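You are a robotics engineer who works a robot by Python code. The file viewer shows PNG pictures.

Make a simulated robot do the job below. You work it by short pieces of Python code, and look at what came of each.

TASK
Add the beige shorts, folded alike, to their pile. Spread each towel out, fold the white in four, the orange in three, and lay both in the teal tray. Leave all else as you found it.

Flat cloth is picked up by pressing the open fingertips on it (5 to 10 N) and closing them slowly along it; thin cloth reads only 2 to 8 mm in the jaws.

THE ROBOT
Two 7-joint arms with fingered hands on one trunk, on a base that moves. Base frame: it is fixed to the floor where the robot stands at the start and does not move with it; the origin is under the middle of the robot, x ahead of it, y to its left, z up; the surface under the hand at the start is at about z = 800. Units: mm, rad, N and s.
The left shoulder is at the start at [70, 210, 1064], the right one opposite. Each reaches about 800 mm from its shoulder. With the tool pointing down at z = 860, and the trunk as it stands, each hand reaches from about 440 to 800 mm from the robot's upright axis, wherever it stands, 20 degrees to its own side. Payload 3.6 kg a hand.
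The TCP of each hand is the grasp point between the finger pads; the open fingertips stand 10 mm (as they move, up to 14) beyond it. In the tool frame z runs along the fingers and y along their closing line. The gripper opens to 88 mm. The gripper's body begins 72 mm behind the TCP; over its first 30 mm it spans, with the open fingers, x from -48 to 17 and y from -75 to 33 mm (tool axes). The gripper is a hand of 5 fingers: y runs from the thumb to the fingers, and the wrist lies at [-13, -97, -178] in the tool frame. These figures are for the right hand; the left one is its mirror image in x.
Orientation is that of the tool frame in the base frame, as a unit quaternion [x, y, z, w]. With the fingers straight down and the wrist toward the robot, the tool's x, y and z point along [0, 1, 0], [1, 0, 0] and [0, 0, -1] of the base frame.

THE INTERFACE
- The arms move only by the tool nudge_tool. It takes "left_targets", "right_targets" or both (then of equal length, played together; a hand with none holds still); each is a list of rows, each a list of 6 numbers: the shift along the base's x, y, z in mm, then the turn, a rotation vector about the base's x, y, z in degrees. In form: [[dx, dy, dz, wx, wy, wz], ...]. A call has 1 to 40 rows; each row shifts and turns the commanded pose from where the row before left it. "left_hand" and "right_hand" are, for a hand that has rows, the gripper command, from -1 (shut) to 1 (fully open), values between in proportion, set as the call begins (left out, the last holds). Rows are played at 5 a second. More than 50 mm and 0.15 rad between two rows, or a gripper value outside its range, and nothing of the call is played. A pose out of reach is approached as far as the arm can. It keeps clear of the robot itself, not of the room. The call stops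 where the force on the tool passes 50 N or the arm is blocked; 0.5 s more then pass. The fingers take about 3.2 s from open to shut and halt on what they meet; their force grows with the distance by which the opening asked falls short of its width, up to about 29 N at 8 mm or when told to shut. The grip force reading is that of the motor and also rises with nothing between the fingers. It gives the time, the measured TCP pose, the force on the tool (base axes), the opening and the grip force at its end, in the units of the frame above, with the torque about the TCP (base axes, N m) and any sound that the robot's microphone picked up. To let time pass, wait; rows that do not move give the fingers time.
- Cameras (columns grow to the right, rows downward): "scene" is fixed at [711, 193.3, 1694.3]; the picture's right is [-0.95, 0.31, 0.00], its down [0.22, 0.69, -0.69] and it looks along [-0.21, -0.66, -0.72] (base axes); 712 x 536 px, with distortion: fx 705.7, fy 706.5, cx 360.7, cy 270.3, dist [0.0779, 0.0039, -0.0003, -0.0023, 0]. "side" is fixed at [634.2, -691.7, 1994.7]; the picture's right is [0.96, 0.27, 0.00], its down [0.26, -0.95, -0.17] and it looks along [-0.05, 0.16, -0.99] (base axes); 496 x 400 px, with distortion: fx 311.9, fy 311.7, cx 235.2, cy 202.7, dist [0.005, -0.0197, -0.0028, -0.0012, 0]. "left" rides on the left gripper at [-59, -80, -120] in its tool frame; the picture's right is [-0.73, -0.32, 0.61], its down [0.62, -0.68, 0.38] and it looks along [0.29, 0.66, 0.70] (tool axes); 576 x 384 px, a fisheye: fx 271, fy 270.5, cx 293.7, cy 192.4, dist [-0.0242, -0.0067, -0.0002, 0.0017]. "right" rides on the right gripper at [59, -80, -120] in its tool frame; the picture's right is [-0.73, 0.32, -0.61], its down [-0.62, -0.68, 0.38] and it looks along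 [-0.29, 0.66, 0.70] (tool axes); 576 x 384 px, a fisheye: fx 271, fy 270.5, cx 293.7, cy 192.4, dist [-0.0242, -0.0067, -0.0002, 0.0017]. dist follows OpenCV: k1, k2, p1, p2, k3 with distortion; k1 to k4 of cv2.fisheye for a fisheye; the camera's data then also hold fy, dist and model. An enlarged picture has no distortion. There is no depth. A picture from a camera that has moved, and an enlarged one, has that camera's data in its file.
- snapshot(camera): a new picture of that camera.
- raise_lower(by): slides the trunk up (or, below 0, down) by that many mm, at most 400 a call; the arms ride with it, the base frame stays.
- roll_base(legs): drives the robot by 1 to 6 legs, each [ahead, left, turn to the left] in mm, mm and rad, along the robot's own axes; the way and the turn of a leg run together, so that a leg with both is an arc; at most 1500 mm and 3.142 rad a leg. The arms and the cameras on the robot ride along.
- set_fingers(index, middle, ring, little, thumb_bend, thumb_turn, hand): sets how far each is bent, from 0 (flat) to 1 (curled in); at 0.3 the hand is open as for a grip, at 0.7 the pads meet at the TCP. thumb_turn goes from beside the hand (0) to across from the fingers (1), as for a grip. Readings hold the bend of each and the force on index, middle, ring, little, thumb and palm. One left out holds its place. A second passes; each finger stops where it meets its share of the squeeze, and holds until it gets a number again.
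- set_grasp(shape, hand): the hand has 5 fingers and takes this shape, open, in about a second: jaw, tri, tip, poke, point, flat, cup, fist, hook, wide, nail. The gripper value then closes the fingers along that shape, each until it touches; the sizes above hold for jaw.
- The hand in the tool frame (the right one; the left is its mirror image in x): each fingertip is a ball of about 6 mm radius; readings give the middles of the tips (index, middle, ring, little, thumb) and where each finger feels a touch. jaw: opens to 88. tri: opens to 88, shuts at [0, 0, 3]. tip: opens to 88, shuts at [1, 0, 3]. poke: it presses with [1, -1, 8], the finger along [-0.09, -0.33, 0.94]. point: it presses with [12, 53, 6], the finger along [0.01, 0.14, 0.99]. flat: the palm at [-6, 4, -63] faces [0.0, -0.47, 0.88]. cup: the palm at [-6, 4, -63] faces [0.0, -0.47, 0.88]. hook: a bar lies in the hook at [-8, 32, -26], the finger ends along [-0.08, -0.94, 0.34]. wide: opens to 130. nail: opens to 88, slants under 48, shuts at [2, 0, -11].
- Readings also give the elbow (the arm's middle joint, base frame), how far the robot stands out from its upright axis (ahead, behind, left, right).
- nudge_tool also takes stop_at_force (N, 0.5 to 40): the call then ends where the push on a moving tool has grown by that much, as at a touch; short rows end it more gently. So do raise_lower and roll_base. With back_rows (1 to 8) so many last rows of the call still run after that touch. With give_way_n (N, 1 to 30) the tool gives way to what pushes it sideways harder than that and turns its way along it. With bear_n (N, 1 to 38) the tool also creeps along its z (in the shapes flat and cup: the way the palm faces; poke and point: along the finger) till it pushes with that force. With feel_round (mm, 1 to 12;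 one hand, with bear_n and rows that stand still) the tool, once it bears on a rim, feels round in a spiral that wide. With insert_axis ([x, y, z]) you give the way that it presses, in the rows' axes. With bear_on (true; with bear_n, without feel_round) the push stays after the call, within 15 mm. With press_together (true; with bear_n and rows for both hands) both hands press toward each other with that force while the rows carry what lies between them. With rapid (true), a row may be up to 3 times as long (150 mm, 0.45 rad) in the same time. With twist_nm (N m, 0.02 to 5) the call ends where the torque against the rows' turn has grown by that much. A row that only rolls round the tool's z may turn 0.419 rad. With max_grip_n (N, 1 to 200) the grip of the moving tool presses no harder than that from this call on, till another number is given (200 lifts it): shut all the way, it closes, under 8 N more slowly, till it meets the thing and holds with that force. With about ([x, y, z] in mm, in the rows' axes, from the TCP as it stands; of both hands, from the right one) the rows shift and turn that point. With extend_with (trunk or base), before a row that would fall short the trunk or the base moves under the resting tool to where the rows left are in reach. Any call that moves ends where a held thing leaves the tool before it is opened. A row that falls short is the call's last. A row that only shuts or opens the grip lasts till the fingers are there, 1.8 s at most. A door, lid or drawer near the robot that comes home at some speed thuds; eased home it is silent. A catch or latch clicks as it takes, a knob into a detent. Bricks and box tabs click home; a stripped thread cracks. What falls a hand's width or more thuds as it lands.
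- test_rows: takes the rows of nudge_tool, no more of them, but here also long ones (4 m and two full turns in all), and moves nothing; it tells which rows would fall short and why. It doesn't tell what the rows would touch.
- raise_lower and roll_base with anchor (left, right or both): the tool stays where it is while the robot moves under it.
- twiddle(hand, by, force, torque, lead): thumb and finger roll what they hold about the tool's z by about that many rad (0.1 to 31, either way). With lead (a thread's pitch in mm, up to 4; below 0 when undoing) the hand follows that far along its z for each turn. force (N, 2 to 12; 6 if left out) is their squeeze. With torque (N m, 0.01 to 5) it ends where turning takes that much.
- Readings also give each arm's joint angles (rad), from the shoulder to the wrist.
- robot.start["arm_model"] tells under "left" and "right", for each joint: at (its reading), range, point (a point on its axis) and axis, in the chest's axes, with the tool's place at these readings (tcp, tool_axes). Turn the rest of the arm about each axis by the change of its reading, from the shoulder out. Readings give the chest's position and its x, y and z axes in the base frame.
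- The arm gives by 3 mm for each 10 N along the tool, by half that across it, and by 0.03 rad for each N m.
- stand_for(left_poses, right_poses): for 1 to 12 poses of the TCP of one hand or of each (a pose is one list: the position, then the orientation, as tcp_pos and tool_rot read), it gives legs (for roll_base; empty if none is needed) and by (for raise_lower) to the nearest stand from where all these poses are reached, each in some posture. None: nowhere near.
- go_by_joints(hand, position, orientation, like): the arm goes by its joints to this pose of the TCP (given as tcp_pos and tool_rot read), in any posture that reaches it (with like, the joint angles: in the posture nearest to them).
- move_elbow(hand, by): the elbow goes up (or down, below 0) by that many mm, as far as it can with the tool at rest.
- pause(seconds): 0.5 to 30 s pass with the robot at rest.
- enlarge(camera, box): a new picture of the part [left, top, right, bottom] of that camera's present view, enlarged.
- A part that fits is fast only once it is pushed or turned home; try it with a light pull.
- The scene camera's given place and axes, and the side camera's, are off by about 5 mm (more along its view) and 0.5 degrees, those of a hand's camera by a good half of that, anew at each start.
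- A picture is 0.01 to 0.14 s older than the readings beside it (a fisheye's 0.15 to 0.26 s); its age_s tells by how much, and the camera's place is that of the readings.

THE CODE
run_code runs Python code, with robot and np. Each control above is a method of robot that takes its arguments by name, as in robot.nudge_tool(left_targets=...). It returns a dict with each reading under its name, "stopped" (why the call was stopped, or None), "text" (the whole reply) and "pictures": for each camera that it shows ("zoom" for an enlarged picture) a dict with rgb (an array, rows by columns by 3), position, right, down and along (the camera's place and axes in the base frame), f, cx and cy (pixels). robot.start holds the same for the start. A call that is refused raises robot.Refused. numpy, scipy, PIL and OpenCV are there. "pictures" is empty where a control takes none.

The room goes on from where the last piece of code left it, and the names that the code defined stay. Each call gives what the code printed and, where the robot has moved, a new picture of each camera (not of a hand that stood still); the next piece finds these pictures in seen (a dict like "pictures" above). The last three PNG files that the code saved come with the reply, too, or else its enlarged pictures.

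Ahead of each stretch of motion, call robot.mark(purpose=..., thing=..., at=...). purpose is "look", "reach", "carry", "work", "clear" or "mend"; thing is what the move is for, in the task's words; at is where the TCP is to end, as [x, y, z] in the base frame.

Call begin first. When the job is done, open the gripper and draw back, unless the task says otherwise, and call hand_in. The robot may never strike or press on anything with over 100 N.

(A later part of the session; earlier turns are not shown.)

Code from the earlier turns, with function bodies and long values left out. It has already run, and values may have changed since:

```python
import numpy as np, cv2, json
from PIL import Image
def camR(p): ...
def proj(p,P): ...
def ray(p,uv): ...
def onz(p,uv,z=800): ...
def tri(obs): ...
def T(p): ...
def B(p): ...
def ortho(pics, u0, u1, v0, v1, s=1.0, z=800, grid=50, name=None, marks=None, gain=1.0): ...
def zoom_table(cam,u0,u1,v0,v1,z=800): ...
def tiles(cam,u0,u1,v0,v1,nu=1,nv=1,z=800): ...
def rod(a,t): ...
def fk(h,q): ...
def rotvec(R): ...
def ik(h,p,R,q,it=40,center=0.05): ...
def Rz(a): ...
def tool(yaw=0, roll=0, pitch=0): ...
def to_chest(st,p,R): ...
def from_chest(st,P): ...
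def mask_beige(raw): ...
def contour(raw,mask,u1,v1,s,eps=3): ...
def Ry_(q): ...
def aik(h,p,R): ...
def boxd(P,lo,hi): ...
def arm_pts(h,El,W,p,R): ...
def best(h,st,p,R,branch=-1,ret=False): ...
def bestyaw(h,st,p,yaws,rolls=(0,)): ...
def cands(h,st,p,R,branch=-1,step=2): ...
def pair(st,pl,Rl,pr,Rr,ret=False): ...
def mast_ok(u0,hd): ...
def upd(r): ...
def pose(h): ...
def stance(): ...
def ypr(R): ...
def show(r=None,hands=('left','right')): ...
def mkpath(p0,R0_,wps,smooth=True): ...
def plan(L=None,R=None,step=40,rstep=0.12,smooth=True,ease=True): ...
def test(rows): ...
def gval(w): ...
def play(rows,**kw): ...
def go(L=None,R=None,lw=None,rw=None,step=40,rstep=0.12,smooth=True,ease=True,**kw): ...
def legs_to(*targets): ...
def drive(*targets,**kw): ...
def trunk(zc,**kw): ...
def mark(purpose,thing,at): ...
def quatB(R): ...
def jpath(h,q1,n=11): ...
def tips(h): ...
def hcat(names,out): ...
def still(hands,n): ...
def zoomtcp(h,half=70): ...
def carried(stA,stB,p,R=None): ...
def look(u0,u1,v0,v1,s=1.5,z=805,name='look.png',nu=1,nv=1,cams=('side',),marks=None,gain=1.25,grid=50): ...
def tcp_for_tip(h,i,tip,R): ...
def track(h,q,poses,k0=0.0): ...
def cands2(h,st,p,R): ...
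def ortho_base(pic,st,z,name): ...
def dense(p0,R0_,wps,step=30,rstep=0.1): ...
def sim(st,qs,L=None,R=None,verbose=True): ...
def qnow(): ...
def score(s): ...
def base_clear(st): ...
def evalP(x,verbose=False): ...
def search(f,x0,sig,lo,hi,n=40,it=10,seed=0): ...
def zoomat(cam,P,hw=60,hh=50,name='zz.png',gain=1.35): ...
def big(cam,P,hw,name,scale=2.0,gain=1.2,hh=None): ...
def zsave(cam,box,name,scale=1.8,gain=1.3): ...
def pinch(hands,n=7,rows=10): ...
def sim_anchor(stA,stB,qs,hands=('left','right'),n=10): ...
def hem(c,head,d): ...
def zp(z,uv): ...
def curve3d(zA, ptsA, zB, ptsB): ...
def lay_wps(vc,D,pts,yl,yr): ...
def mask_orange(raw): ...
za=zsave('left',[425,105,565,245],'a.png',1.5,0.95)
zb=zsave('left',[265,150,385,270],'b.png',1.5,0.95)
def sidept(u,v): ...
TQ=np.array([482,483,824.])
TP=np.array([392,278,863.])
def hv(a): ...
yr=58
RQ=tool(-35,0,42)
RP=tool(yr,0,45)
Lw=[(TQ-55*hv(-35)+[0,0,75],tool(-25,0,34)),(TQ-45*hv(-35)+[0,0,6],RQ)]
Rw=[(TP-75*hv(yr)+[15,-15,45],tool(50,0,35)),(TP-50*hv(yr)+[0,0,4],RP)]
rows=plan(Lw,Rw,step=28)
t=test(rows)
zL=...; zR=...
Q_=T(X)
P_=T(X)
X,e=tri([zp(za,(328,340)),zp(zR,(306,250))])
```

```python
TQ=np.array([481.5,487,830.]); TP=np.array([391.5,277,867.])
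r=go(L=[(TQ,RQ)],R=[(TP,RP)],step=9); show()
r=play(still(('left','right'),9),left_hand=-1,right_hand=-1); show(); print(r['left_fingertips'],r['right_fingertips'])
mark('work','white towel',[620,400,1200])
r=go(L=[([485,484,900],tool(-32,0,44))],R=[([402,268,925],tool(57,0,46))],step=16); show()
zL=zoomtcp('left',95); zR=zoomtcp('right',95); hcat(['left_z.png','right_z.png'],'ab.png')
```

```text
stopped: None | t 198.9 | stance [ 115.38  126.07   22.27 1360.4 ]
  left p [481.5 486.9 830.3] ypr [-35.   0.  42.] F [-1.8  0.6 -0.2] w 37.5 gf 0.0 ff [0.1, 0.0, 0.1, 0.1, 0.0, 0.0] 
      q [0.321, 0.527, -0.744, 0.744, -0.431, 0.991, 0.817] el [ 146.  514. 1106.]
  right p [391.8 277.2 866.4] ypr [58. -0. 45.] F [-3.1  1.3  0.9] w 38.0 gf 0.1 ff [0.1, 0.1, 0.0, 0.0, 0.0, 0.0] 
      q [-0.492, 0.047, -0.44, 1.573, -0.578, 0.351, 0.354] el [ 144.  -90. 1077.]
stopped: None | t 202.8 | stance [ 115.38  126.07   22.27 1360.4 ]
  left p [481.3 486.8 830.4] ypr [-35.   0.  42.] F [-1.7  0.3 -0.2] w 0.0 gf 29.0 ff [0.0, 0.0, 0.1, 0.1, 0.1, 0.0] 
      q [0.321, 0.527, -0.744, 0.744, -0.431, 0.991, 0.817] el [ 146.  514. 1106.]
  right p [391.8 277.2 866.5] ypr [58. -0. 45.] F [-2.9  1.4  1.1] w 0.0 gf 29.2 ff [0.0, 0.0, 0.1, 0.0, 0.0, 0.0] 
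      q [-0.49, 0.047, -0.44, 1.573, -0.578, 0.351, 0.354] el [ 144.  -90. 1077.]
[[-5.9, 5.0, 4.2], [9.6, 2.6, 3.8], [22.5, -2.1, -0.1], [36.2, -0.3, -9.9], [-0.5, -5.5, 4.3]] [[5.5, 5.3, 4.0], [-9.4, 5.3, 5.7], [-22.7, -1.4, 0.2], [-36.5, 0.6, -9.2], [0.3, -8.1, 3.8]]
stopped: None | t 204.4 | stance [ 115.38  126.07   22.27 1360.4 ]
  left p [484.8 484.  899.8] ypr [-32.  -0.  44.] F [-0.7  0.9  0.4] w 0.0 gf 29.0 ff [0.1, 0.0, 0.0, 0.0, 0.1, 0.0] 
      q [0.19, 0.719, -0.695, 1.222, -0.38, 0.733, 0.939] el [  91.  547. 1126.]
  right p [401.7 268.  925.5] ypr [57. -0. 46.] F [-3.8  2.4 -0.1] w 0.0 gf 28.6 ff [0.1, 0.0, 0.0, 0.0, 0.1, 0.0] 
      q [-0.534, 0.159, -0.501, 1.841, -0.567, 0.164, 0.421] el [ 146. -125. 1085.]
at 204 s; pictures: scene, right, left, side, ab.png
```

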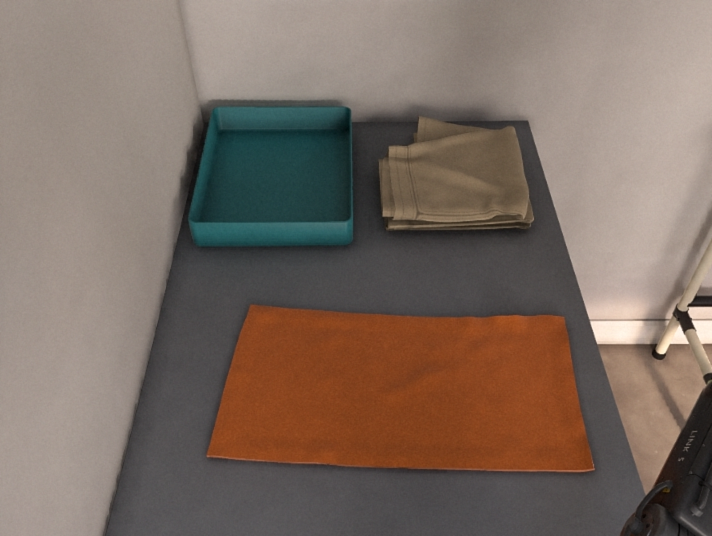

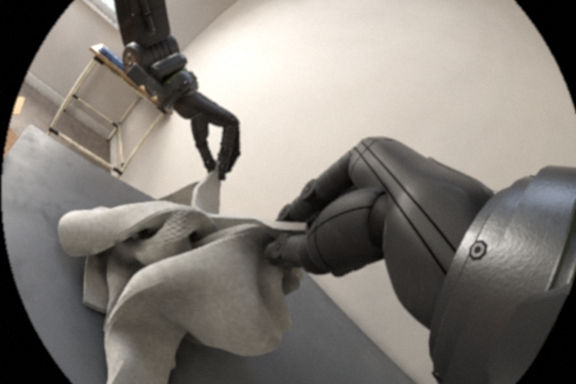

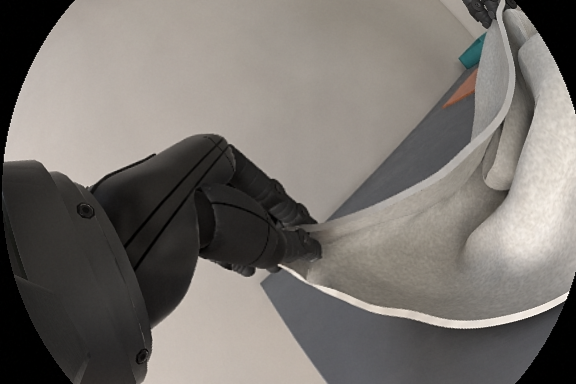

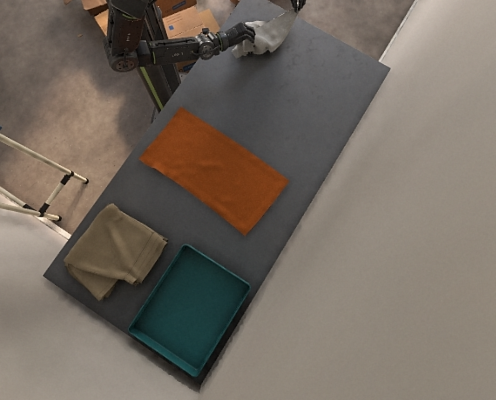

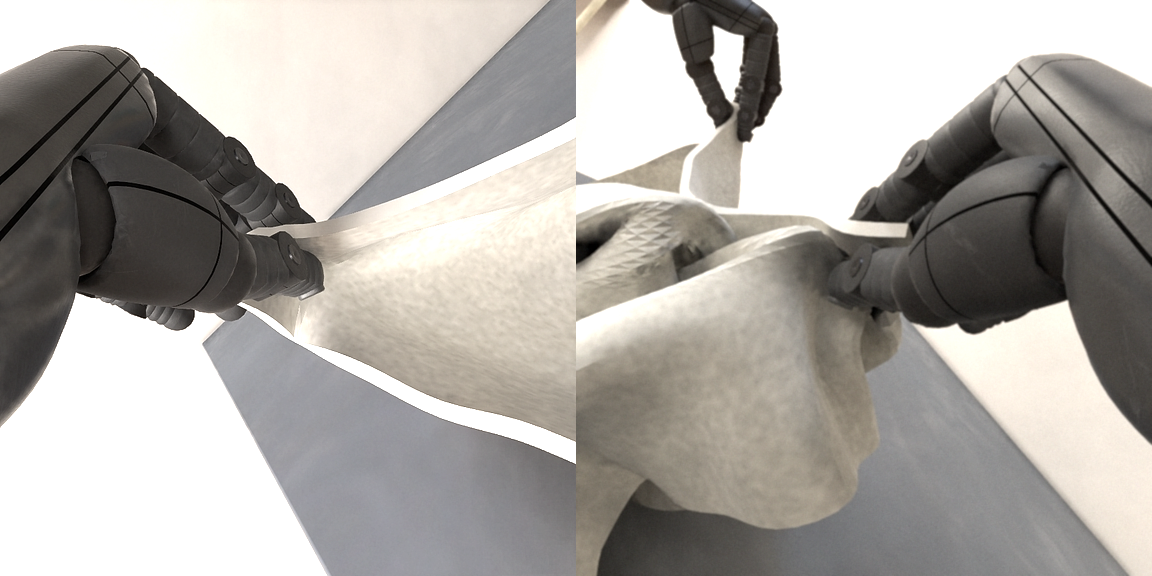

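```python
zsave('right',[150,170,330,384],'a.png',1.6,1.0)
zsave('left',[440,0,560,120],'b.png',1.6,1.0)
big('side',[420,350,870],36,'c.png',2.0,1.0);
```

```text
at 204 s; pictures: a.png, b.png, c.png
```

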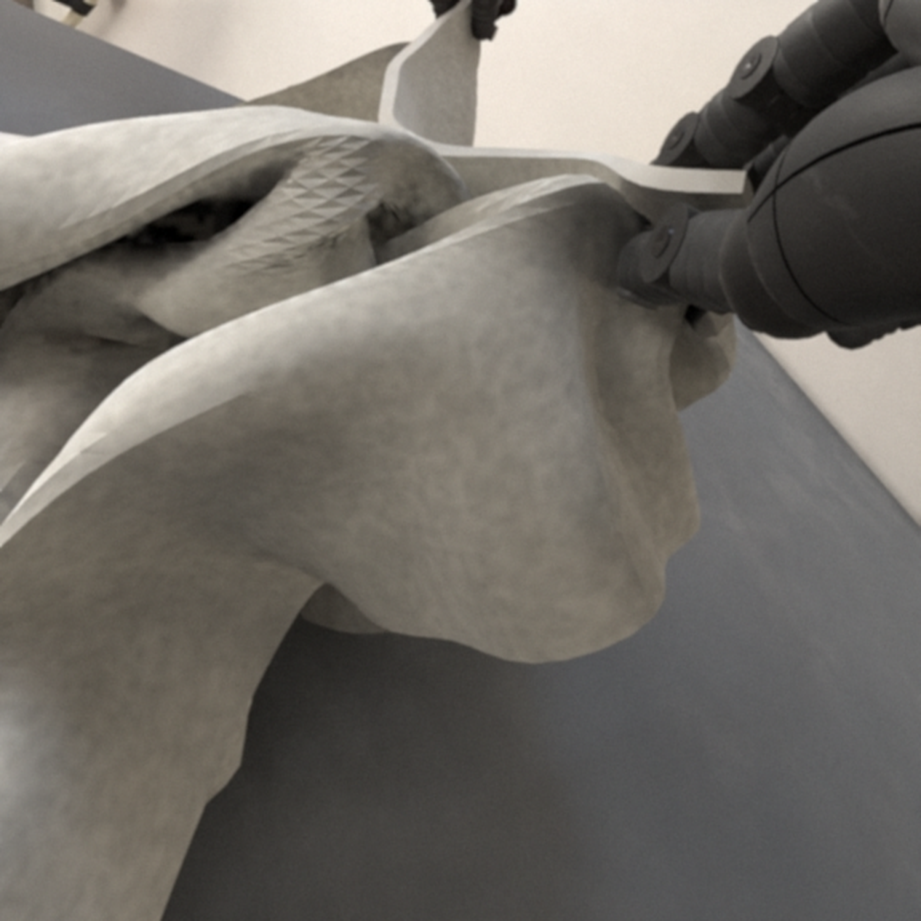

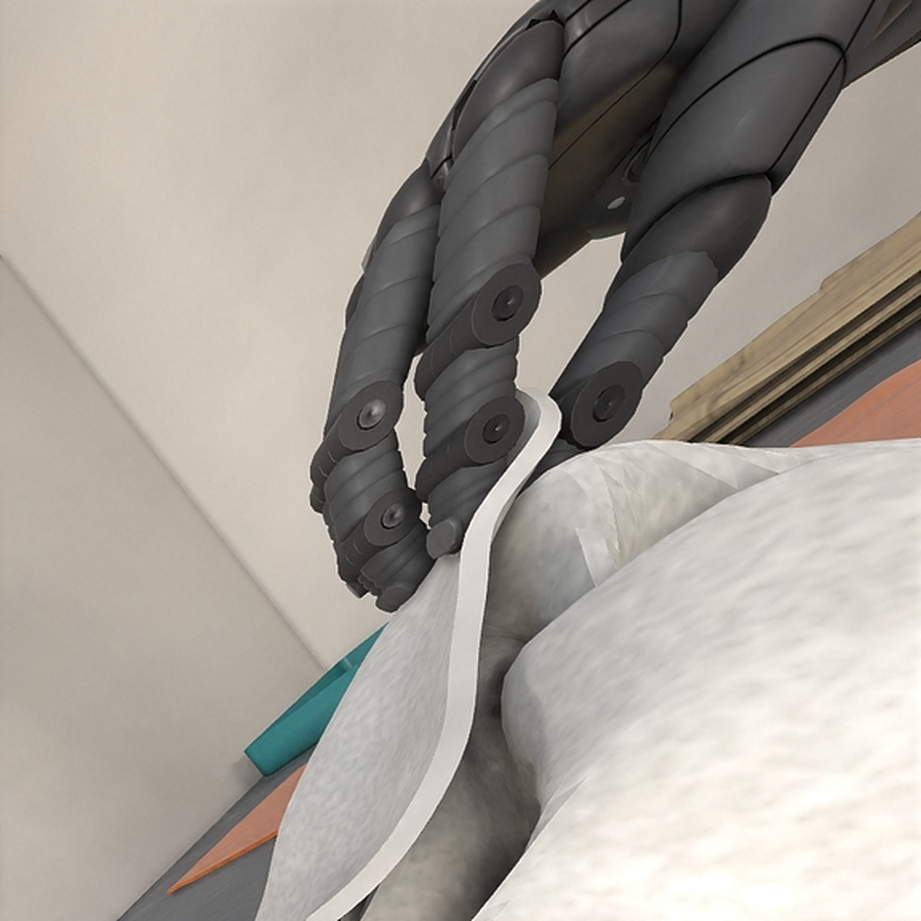

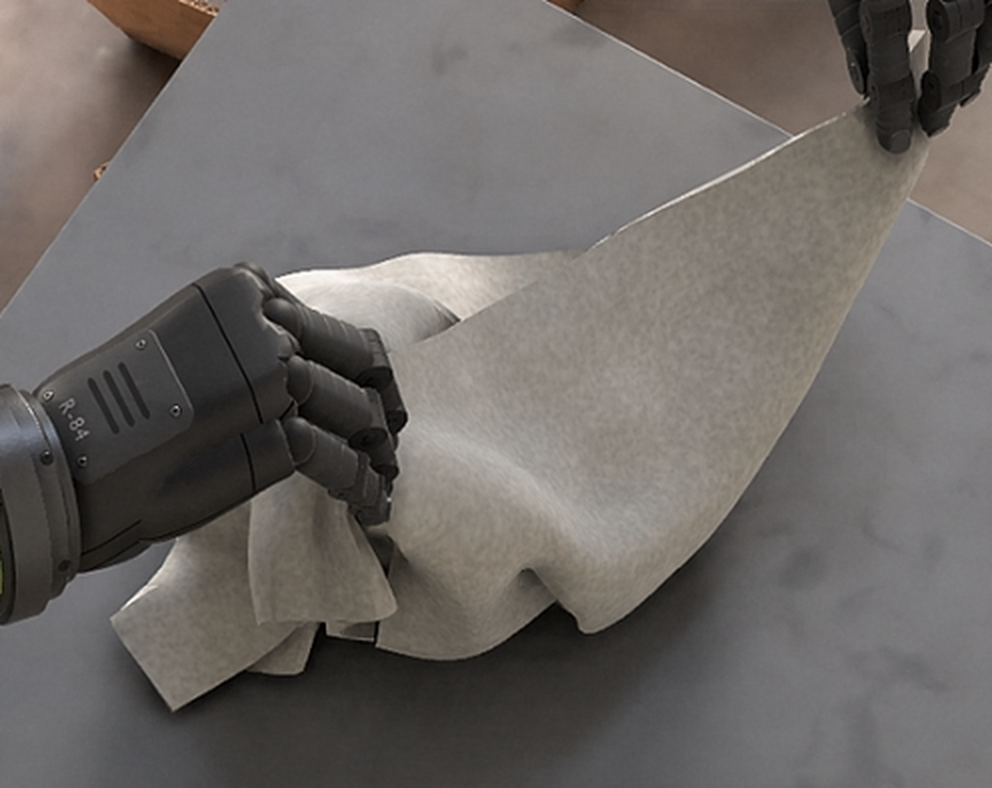

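```python
mark('mend','white towel',[393,279,892])
r=go(L=[([482,478,868],tool(-32,0,44))],R=[([392,277,884],tool(58,0,50))],step=14)
p=pose('right')[0]
r=go(R=[(p+4*hv(58)+[0,0,9],tool(58,0,52))],step=1.3,rw=34,ease=False); show(hands=('right',)); print(np.array(tips('right')))
zR=zsave('right',[180,150,350,340],'a.png',1.3,1.0); zL=zsave('left',[440,0,570,140],'b.png',1.3,1.0); hcat(['a.png','b.png'],'ab.png')
```

```text
stopped: None | t 208.0 | stance [ 115.38  126.07   22.27 1360.2 ]
  right p [394.2 280.2 892.5] ypr [58. -0. 52.] F [-4.4  1.6  0.2] w 35.0 gf 0.1 ff [0.1, 0.0, 0.0, 0.0, 0.0, 0.0] 
      q [-0.513, 0.019, -0.403, 1.59, -0.593, 0.473, 0.349] el [ 137.  -86. 1080.]
[[397.87 297.1  908.98]
 [410.38 289.2  909.36]
 [421.63 280.23 910.82]
 [428.39 267.26 918.04]
 [387.9  268.98 872.51]]
at 208 s; pictures: scene, right, left, side, ab.png
```

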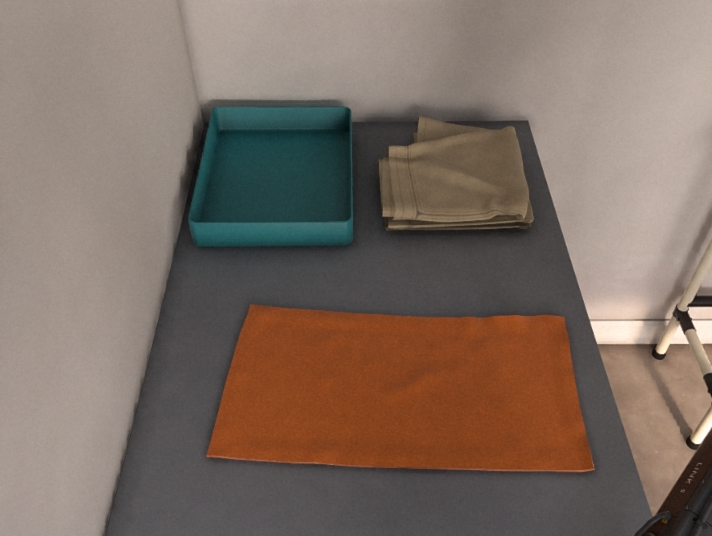

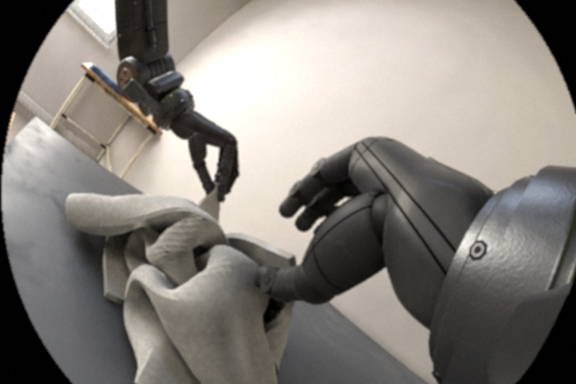

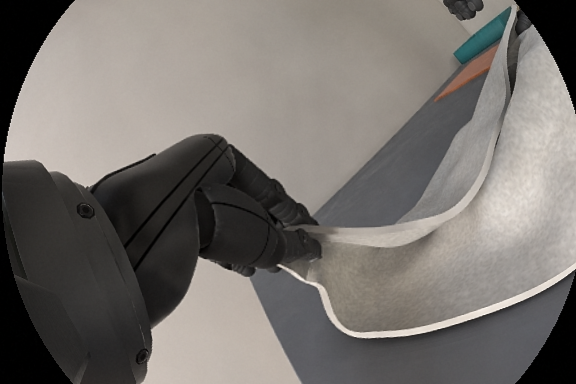

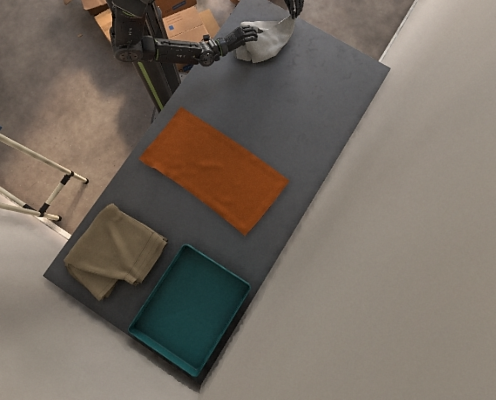

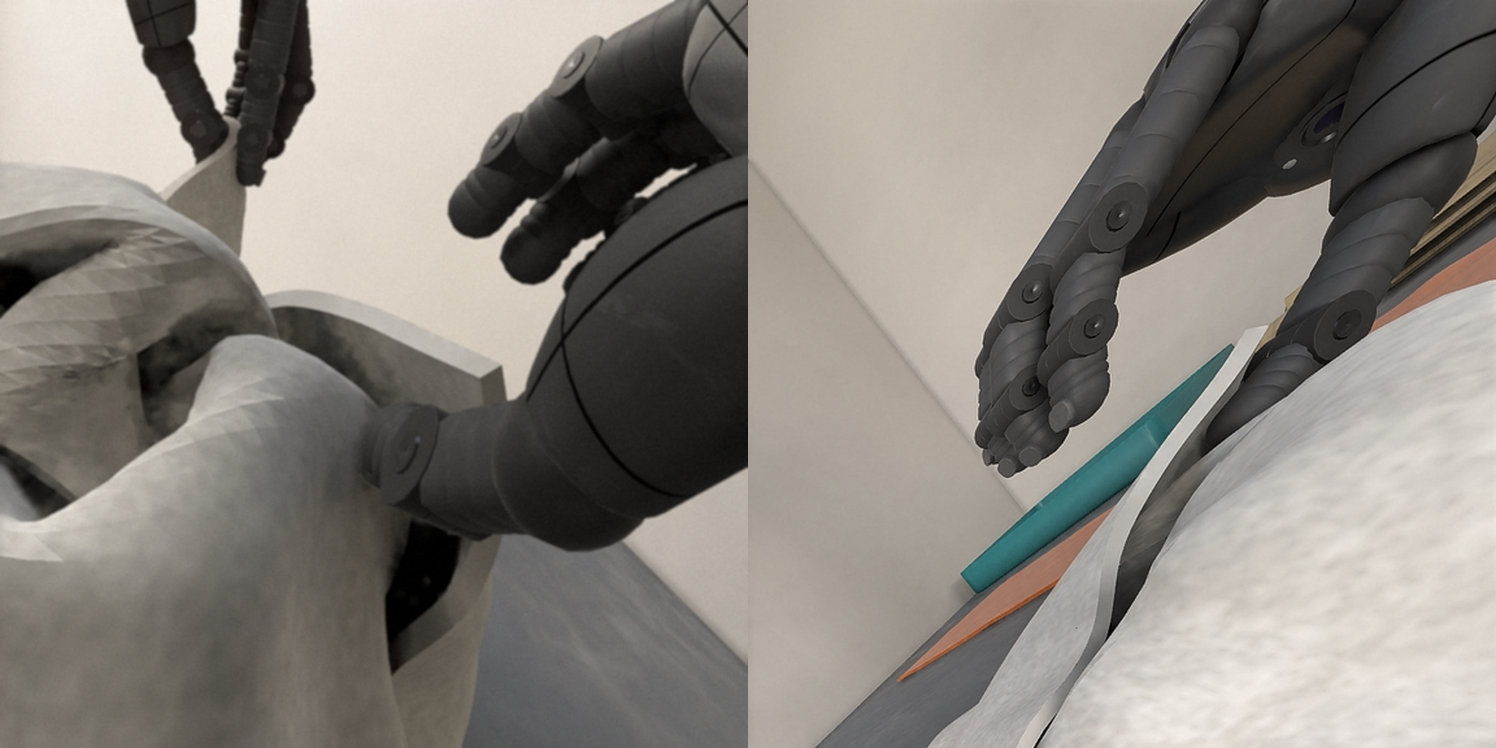

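```python
X,e=tri([zp(zR,(500,366)),zp(zL,(1257-749,328))]); print('P',T(X),e)
print('hem',curve3d(zR,[(440,342),(380,315),(310,293)],zL,[(1257-749,328),(1230-749,375),(1190-749,425),(1150-749,480),(1115-749,545),(1103-749,620)]))
p=pose('right')[0]
r=go(R=[(p-5*hv(58)+[0,0,9],None)],step=3,ease=False); show(hands=('right',)); print(np.array(tips('right'))[4])
zR=zsave('right',[180,150,350,340],'a.png',1.3,1.0); zL=zsave('left',[440,0,570,140],'b.png',1.3,1.0); hcat(['a.png','b.png'],'ab.png')
```

```text
P [380.01 261.32 891.09] [0.14691226754132367, 0.14691226754131076]
hem [[382.19 274.01 887.36   0.01]
 [388.62 292.46 882.56   0.02]
 [396.43 316.78 874.47   0.01]]
stopped: None | t 209.2 | stance [ 115.38  126.07   22.27 1360.2 ]
  right p [391.8 275.8 900.8] ypr [58. -0. 52.] F [-3.7  1.9  0.7] w 35.0 gf 0.1 ff [0.1, 0.0, 0.0, 0.0, 0.0, 0.0] 
      q [-0.536, 0.038, -0.41, 1.639, -0.595, 0.452, 0.36] el [ 133.  -93. 1083.]
[385.43 264.5  880.82]
at 209 s; pictures: scene, right, side, ab.png
```

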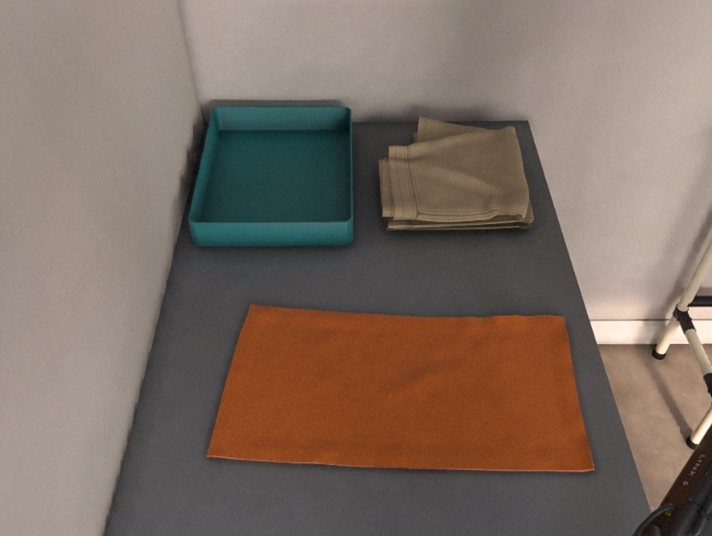

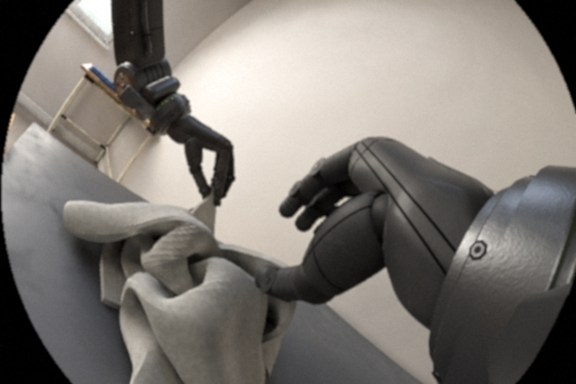

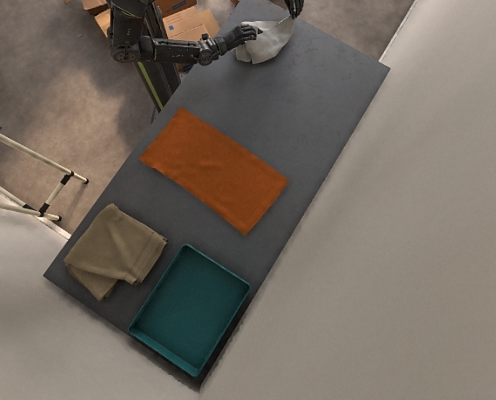

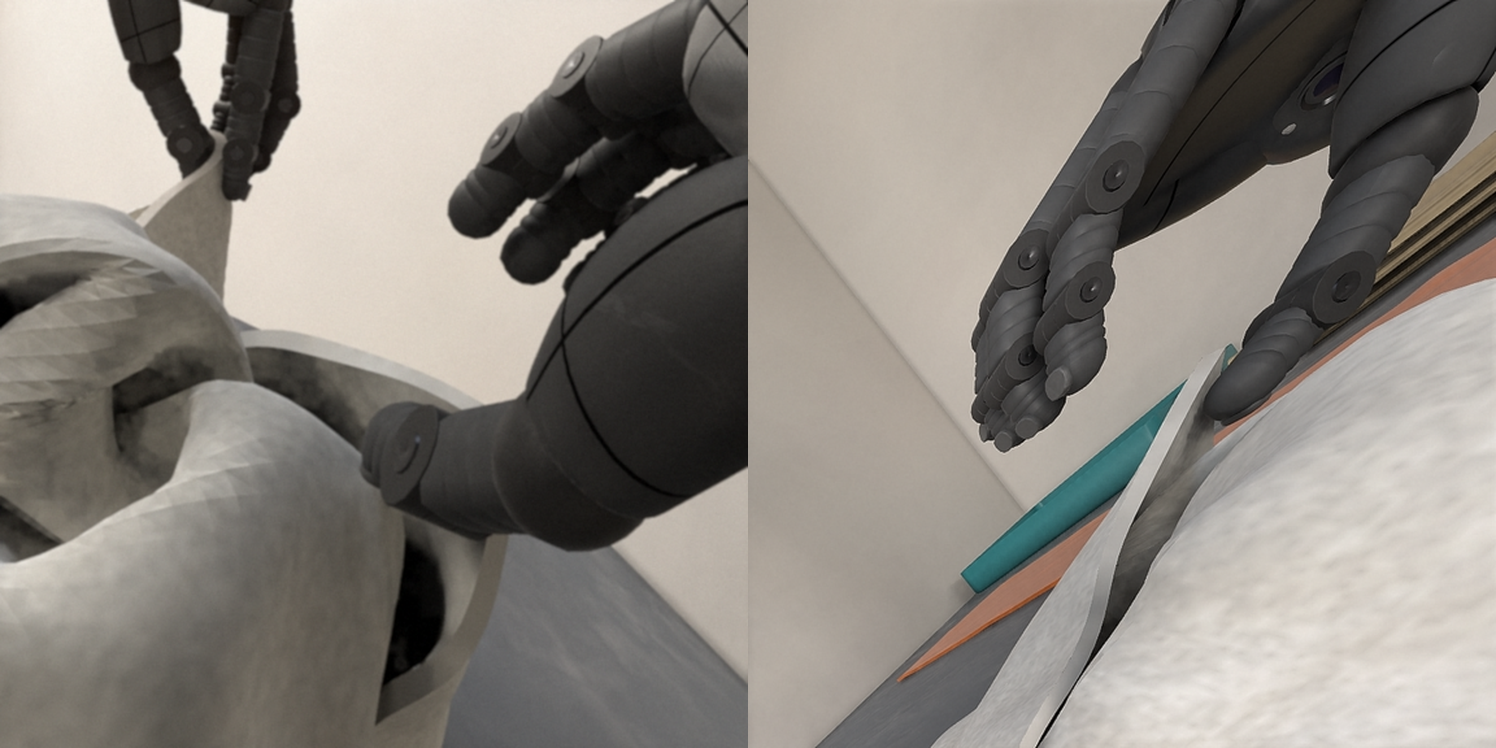

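```python
lp=[(1228-749,346),(1205-749,368),(1180-749,410),(1150-749,470),(1115-749,545),(1100-749,620)]
print('hem',curve3d(zR,[(485,410),(450,392),(400,372),(330,346),(270,336)],zL,lp))
d=ray(zL,np.array([1228-749,346])/1.3)[0]
for t in np.linspace(230,290,7): X=zL['position']+d*t; print(T(X),proj(zR,X)*1.3)
zS=big('side',[400,275,880],22,'c.png',2.0,1.0); zS['scale']=2.0
print(np.array(tips('right')),[ (proj(zS,B(t))*2).round() for t in tips('right')])
```

```text
hem [[388.88 261.37 891.77   0.08]
 [390.1  269.43 889.68   0.01]
 [392.8  282.   885.45   0.02]
 [396.45 301.75 878.3    0.04]
 [401.41 320.86 869.06   0.05]]
[380.92 277.27 892.8 ] [405.11 332.18]
[383.07 267.5  892.53] [445.99 372.98]
[385.21 257.74 892.25] [489.77 416.67]
[387.36 247.98 891.97] [536.78 463.58]
[389.5  238.21 891.69] [587.38 514.08]
[391.64 228.45 891.41] [642.02 568.6 ]
[393.79 218.69 891.14] [701.18 627.64]
[[395.38 292.69 917.25]
 [407.88 284.77 917.66]
 [419.12 275.79 919.16]
 [425.85 262.82 926.42]
 [385.43 264.5  880.82]] [array([545., 214.]), array([575., 268.]), array([597., 320.]), array([593., 357.]), array([431., 405.])]
at 209 s; pictures: c.png
```

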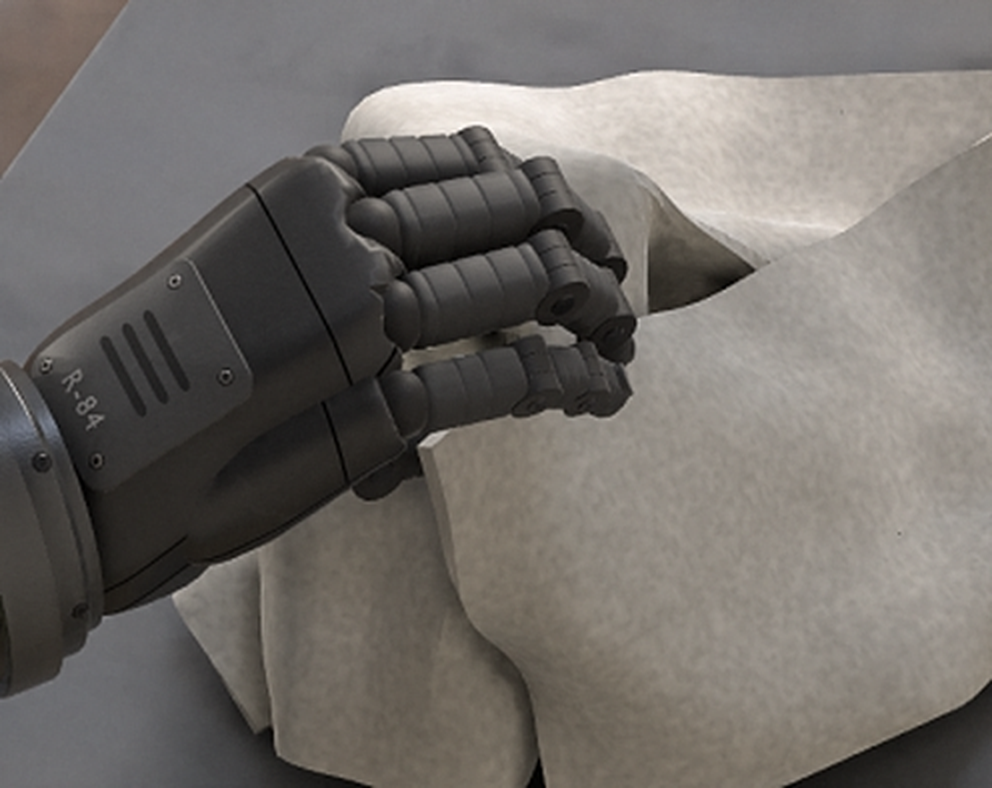

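```python
r=go(R=[([393,273,891],None),([401.5,270.5,888],None)],step=4,ease=False)
r=play(still(('right',),9),right_hand=-1); show(hands=('right',)); print(r['right_fingertips'])
mark('work','white towel',[620,400,1200])
r=go(L=[([495,480,950],tool(-30,0,46))],R=[([420,255,965],tool(56,0,52))],step=18); show()
zR=zsave('right',[150,150,350,384],'a.png',1.3,1.0); big('side',[440,350,900],42,'b.png',1.5,1.0); hcat(['a.png','b.png'],'ab.png')
```

```text
stopped: None | t 214.6 | stance [ 115.38  126.07   22.27 1360.2 ]
  right p [402.  270.1 888.5] ypr [58. -0. 52.] F [-3.3  1.6  1. ] w 0.0 gf 29.3 ff [0.0, 0.0, 0.0, 0.0, 0.1, 0.0] 
      q [-0.503, 0.045, -0.391, 1.583, -0.578, 0.487, 0.363] el [ 142.  -92. 1078.]
[[4.4, -2.6, 2.6], [-10.1, 2.8, 5.5], [-23.4, -2.6, -1.0], [-35.2, -0.4, -10.6], [-1.2, -5.0, 3.6]]
stopped: None | t 216.4 | stance [ 115.38  126.07   22.27 1360.2 ]
  left p [494.8 479.9 949.7] ypr [-30.   0.  46.] F [-0.6  0.5  0.5] w 0.0 gf 29.2 ff [0.2, 0.0, 0.0, 0.0, 0.1, 0.0] 
      q [0.159, 0.808, -0.668, 1.442, -0.347, 0.59, 0.993] el [  74.  563. 1142.]
  right p [419.5 255.  964.8] ypr [56.  0. 52.] F [-3.1  1.3  0.4] w 0.0 gf 29.2 ff [0.0, 0.0, 0.0, 0.1, 0.0, 0.0] 
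      q [-0.56, 0.182, -0.447, 1.93, -0.571, 0.232, 0.468] el [ 143. -135. 1089.]
at 217 s; pictures: scene, right, left, side, ab.png
```

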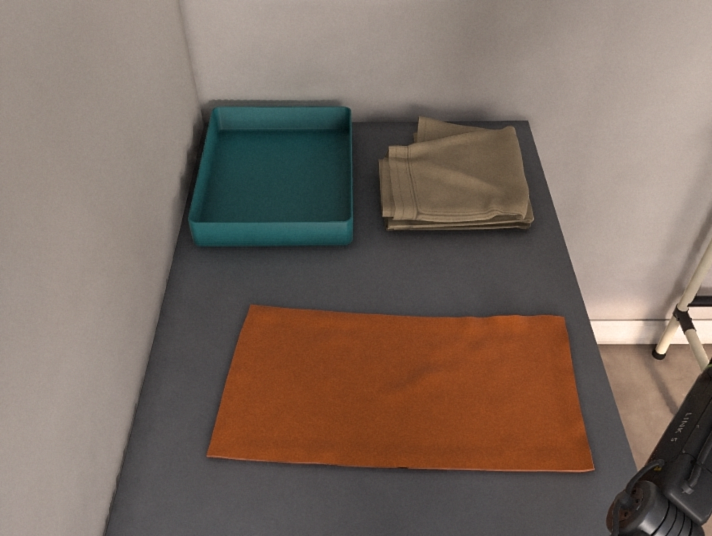

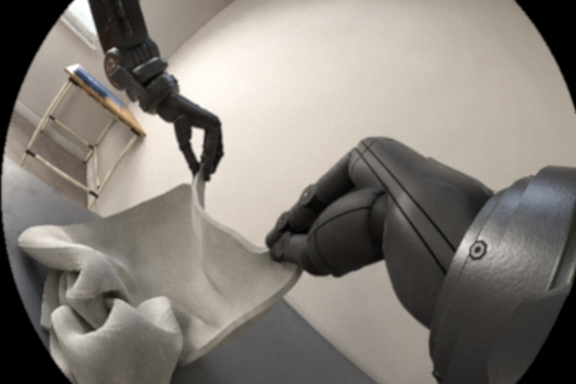

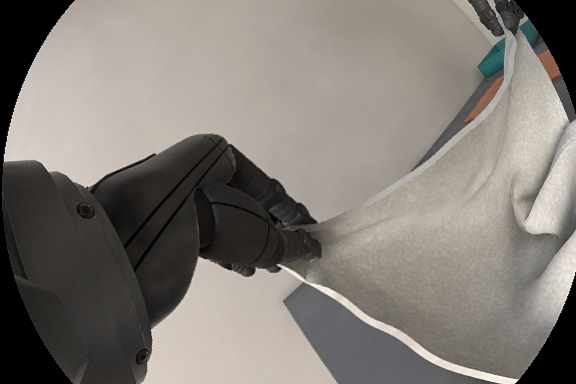

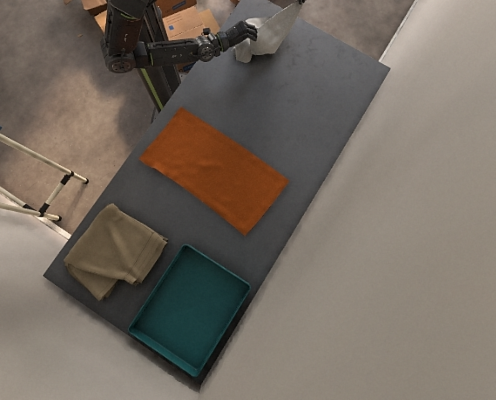

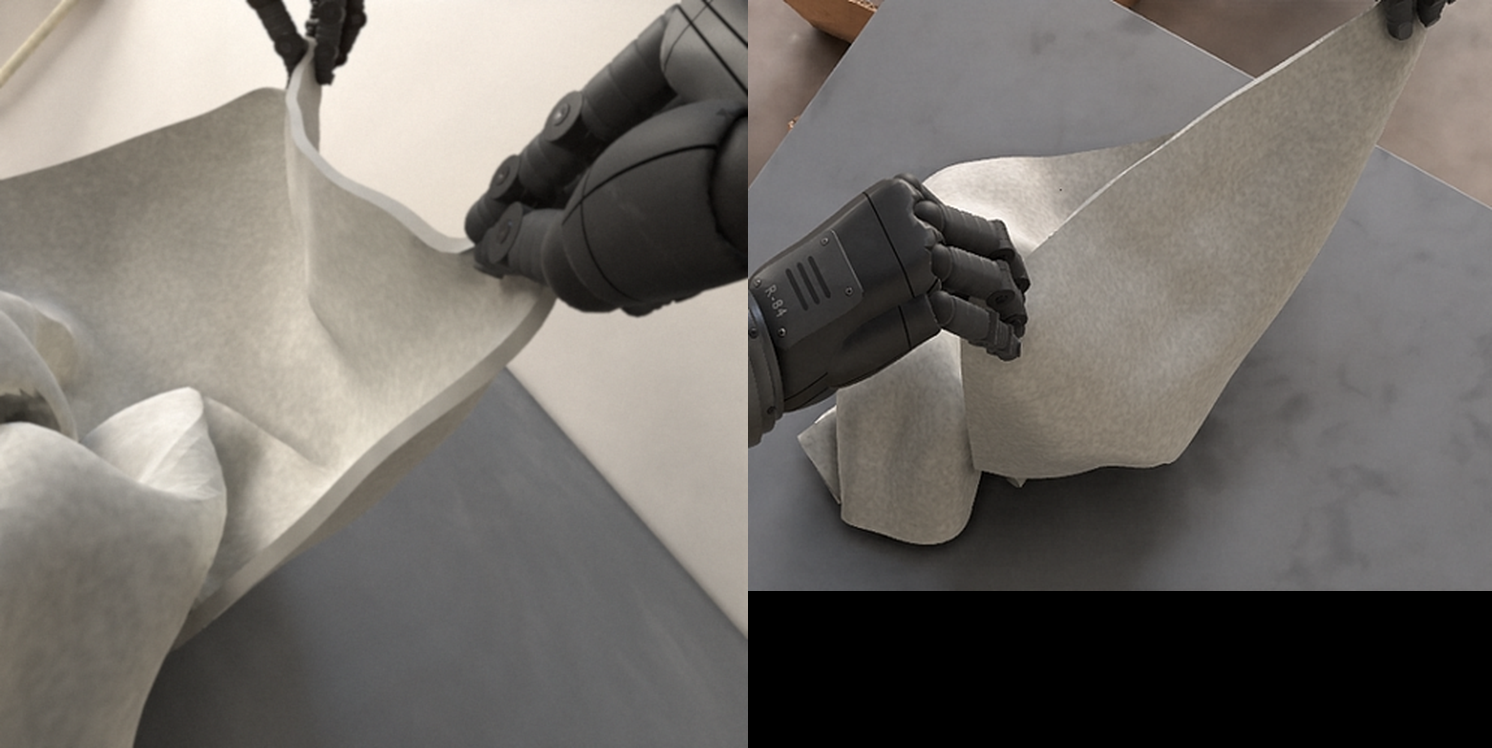

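```python
Lw=[];Rw=[]
for c,head,yl,yr,pl_,pr_ in (([520,360,1100],85,-18,58,50,52),([600,340,1240],103,0,62,56,54),([635,335,1330],112,10,66,58,54)):
    a_,b_=hem(c,head,244); Lw.append((a_,tool(yl,0,pl_))); Rw.append((b_,tool(yr,-8,pr_)))
s=sim(stance(),qnow(),Lw,Rw); rows=plan(Lw,Rw,step=26); t=test(rows)
stL=(105,125,0); print(base_clear(stL),base_clear((110,125,11)))
if 'fall short' not in t and s['gap']>15:
    r=play(rows); show()
    mark('carry','white towel',[400,170,830])
    r=drive(stL); show()
    big('side',[660,130,1080],75,'b.png',1.6,1.1); zR=zsave('right',[0,100,300,384],'a.png',1.4,1.1)
```

```text
left {'err': 0.0, 'mg': 0.22, 'j': 4, 'q4min': 1.52, 'chest': 130, 'vmin': 425, 'vmax': 603, 'zmin': 1023, 'el': [195.0, 591.0, 1198.0], 'q': [0.75, 0.72, -0.7, 2.29, -0.08, -1.04, 0.98]}
   right {'err': 0.0, 'mg': 0.16, 'j': 4, 'q4min': 1.99, 'chest': 79, 'vmin': -234, 'vmax': 80, 'zmin': 1015, 'el': [495.0, -232.0, 1315.0], 'q': [1.19, 1.13, -1.13, 2.06, 0.76, -0.18, 0.57]}
   gap 188
20 rows: every row is in reach
43.98899821171619 41.766367694673505
stopped: None | t 221.3 | stance [ 115.41  125.98   22.27 1360.8 ]
  left p [ 590.3  447.1 1330.1] ypr [10. -0. 58.] F [ 0.1 -0.9 -1.3] w 0.0 gf 29.2 ff [0.1, 0.1, 0.0, 0.0, 0.1, 0.0] 
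      q [0.745, 0.731, -0.693, 2.3, -0.087, -1.038, 0.991] el [ 194.  591. 1199.]
  right p [ 681.7  221.1 1329.7] ypr [66. -8. 54.] F [-4.5  2.9 -0.2] w 0.0 gf 28.7 ff [0.1, 0.0, 0.0, 0.0, 0.0, 0.0] 
      q [1.176, 1.127, -1.11, 2.07, 0.74, -0.195, 0.576] el [ 494. -234. 1313.]
stopped: None | t 223.3 | stance [ 101.24  122.69    0.15 1360.8 ]
  left p [ 665.4  242.6 1330.2] ypr [-12.  -0.  58.] F [-0.6 -0.7 -1.8] w 0.0 gf 28.7 ff [0.1, 0.1, 0.1, 0.0, 0.0, 0.0] 
      q [0.745, 0.73, -0.695, 2.3, -0.087, -1.04, 0.991] el [ 352.  525. 1199.]
  right p [ 665.8   -0.9 1330. ] ypr [44. -8. 54.] F [-3.7  4.5  0.9] w 0.0 gf 29.3 ff [0.0, 0.1, 0.1, 0.0, 0.0, 0.0] 
      q [1.18, 1.127, -1.114, 2.068, 0.744, -0.194, 0.574] el [ 321. -351. 1314.]
at 224 s; pictures: scene, right, left, side, b.png, a.png
```

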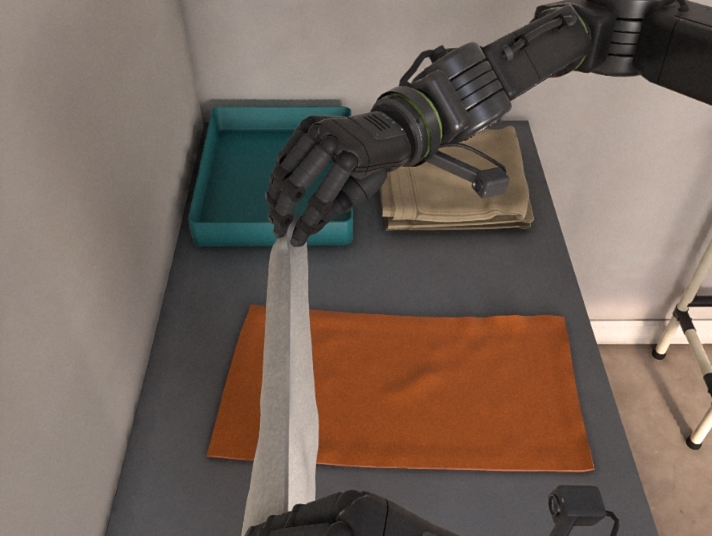

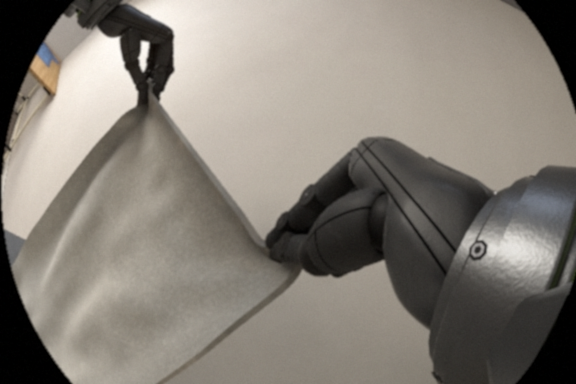

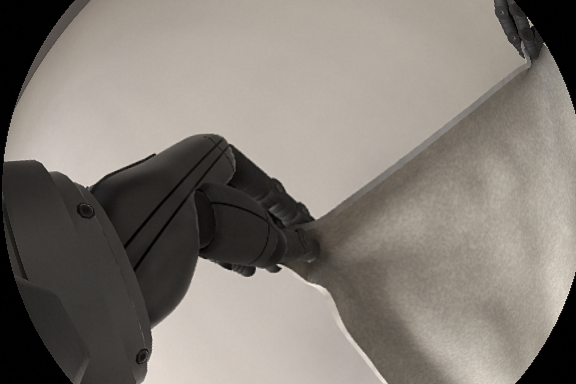

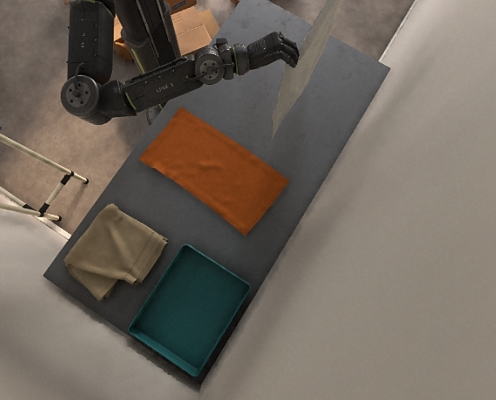

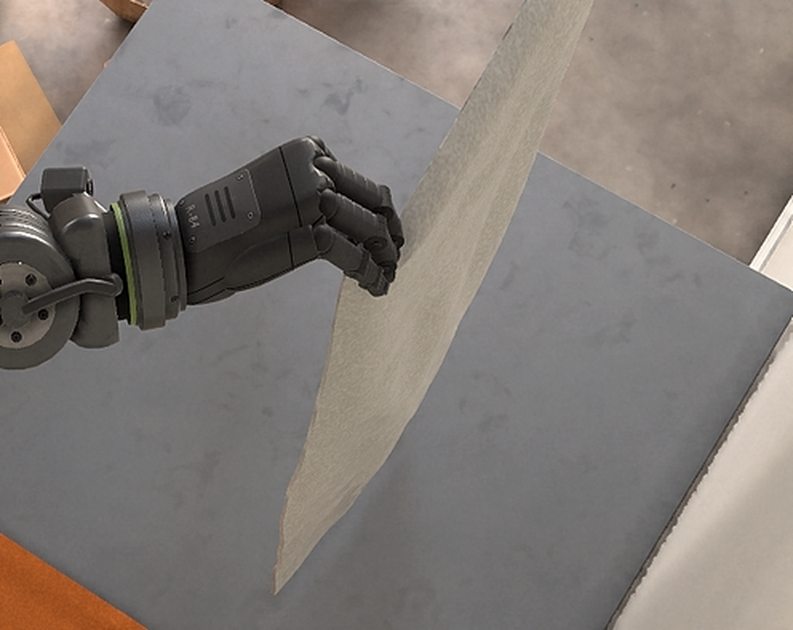

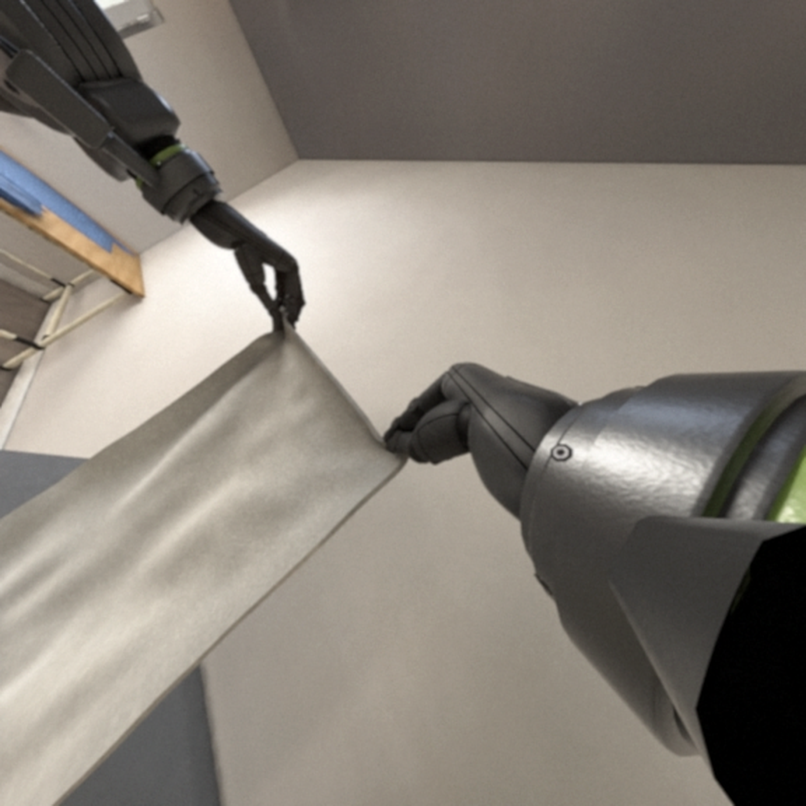

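```python
for z in (810,840,870,900,930): print(z,T(onz(seen['side'],(272.3,138.5),z)))
zs=big('scene',[665,60,950],120,'b.png',1.0,1.2); zs['scale']=1.0
zl=zsave('left',[330,120,576,384],'a.png',1.4,1.1)
zr=zsave('right',[0,230,160,384],'c.png',1.4,1.1)
```

```text
810 [684.33  -0.14 810.  ]
840 [687.56 -12.05 840.  ]
870 [690.8  -23.96 870.  ]
900 [694.03 -35.87 900.  ]
930 [697.26 -47.78 930.  ]
at 228 s; pictures: b.png, a.png, c.png
```

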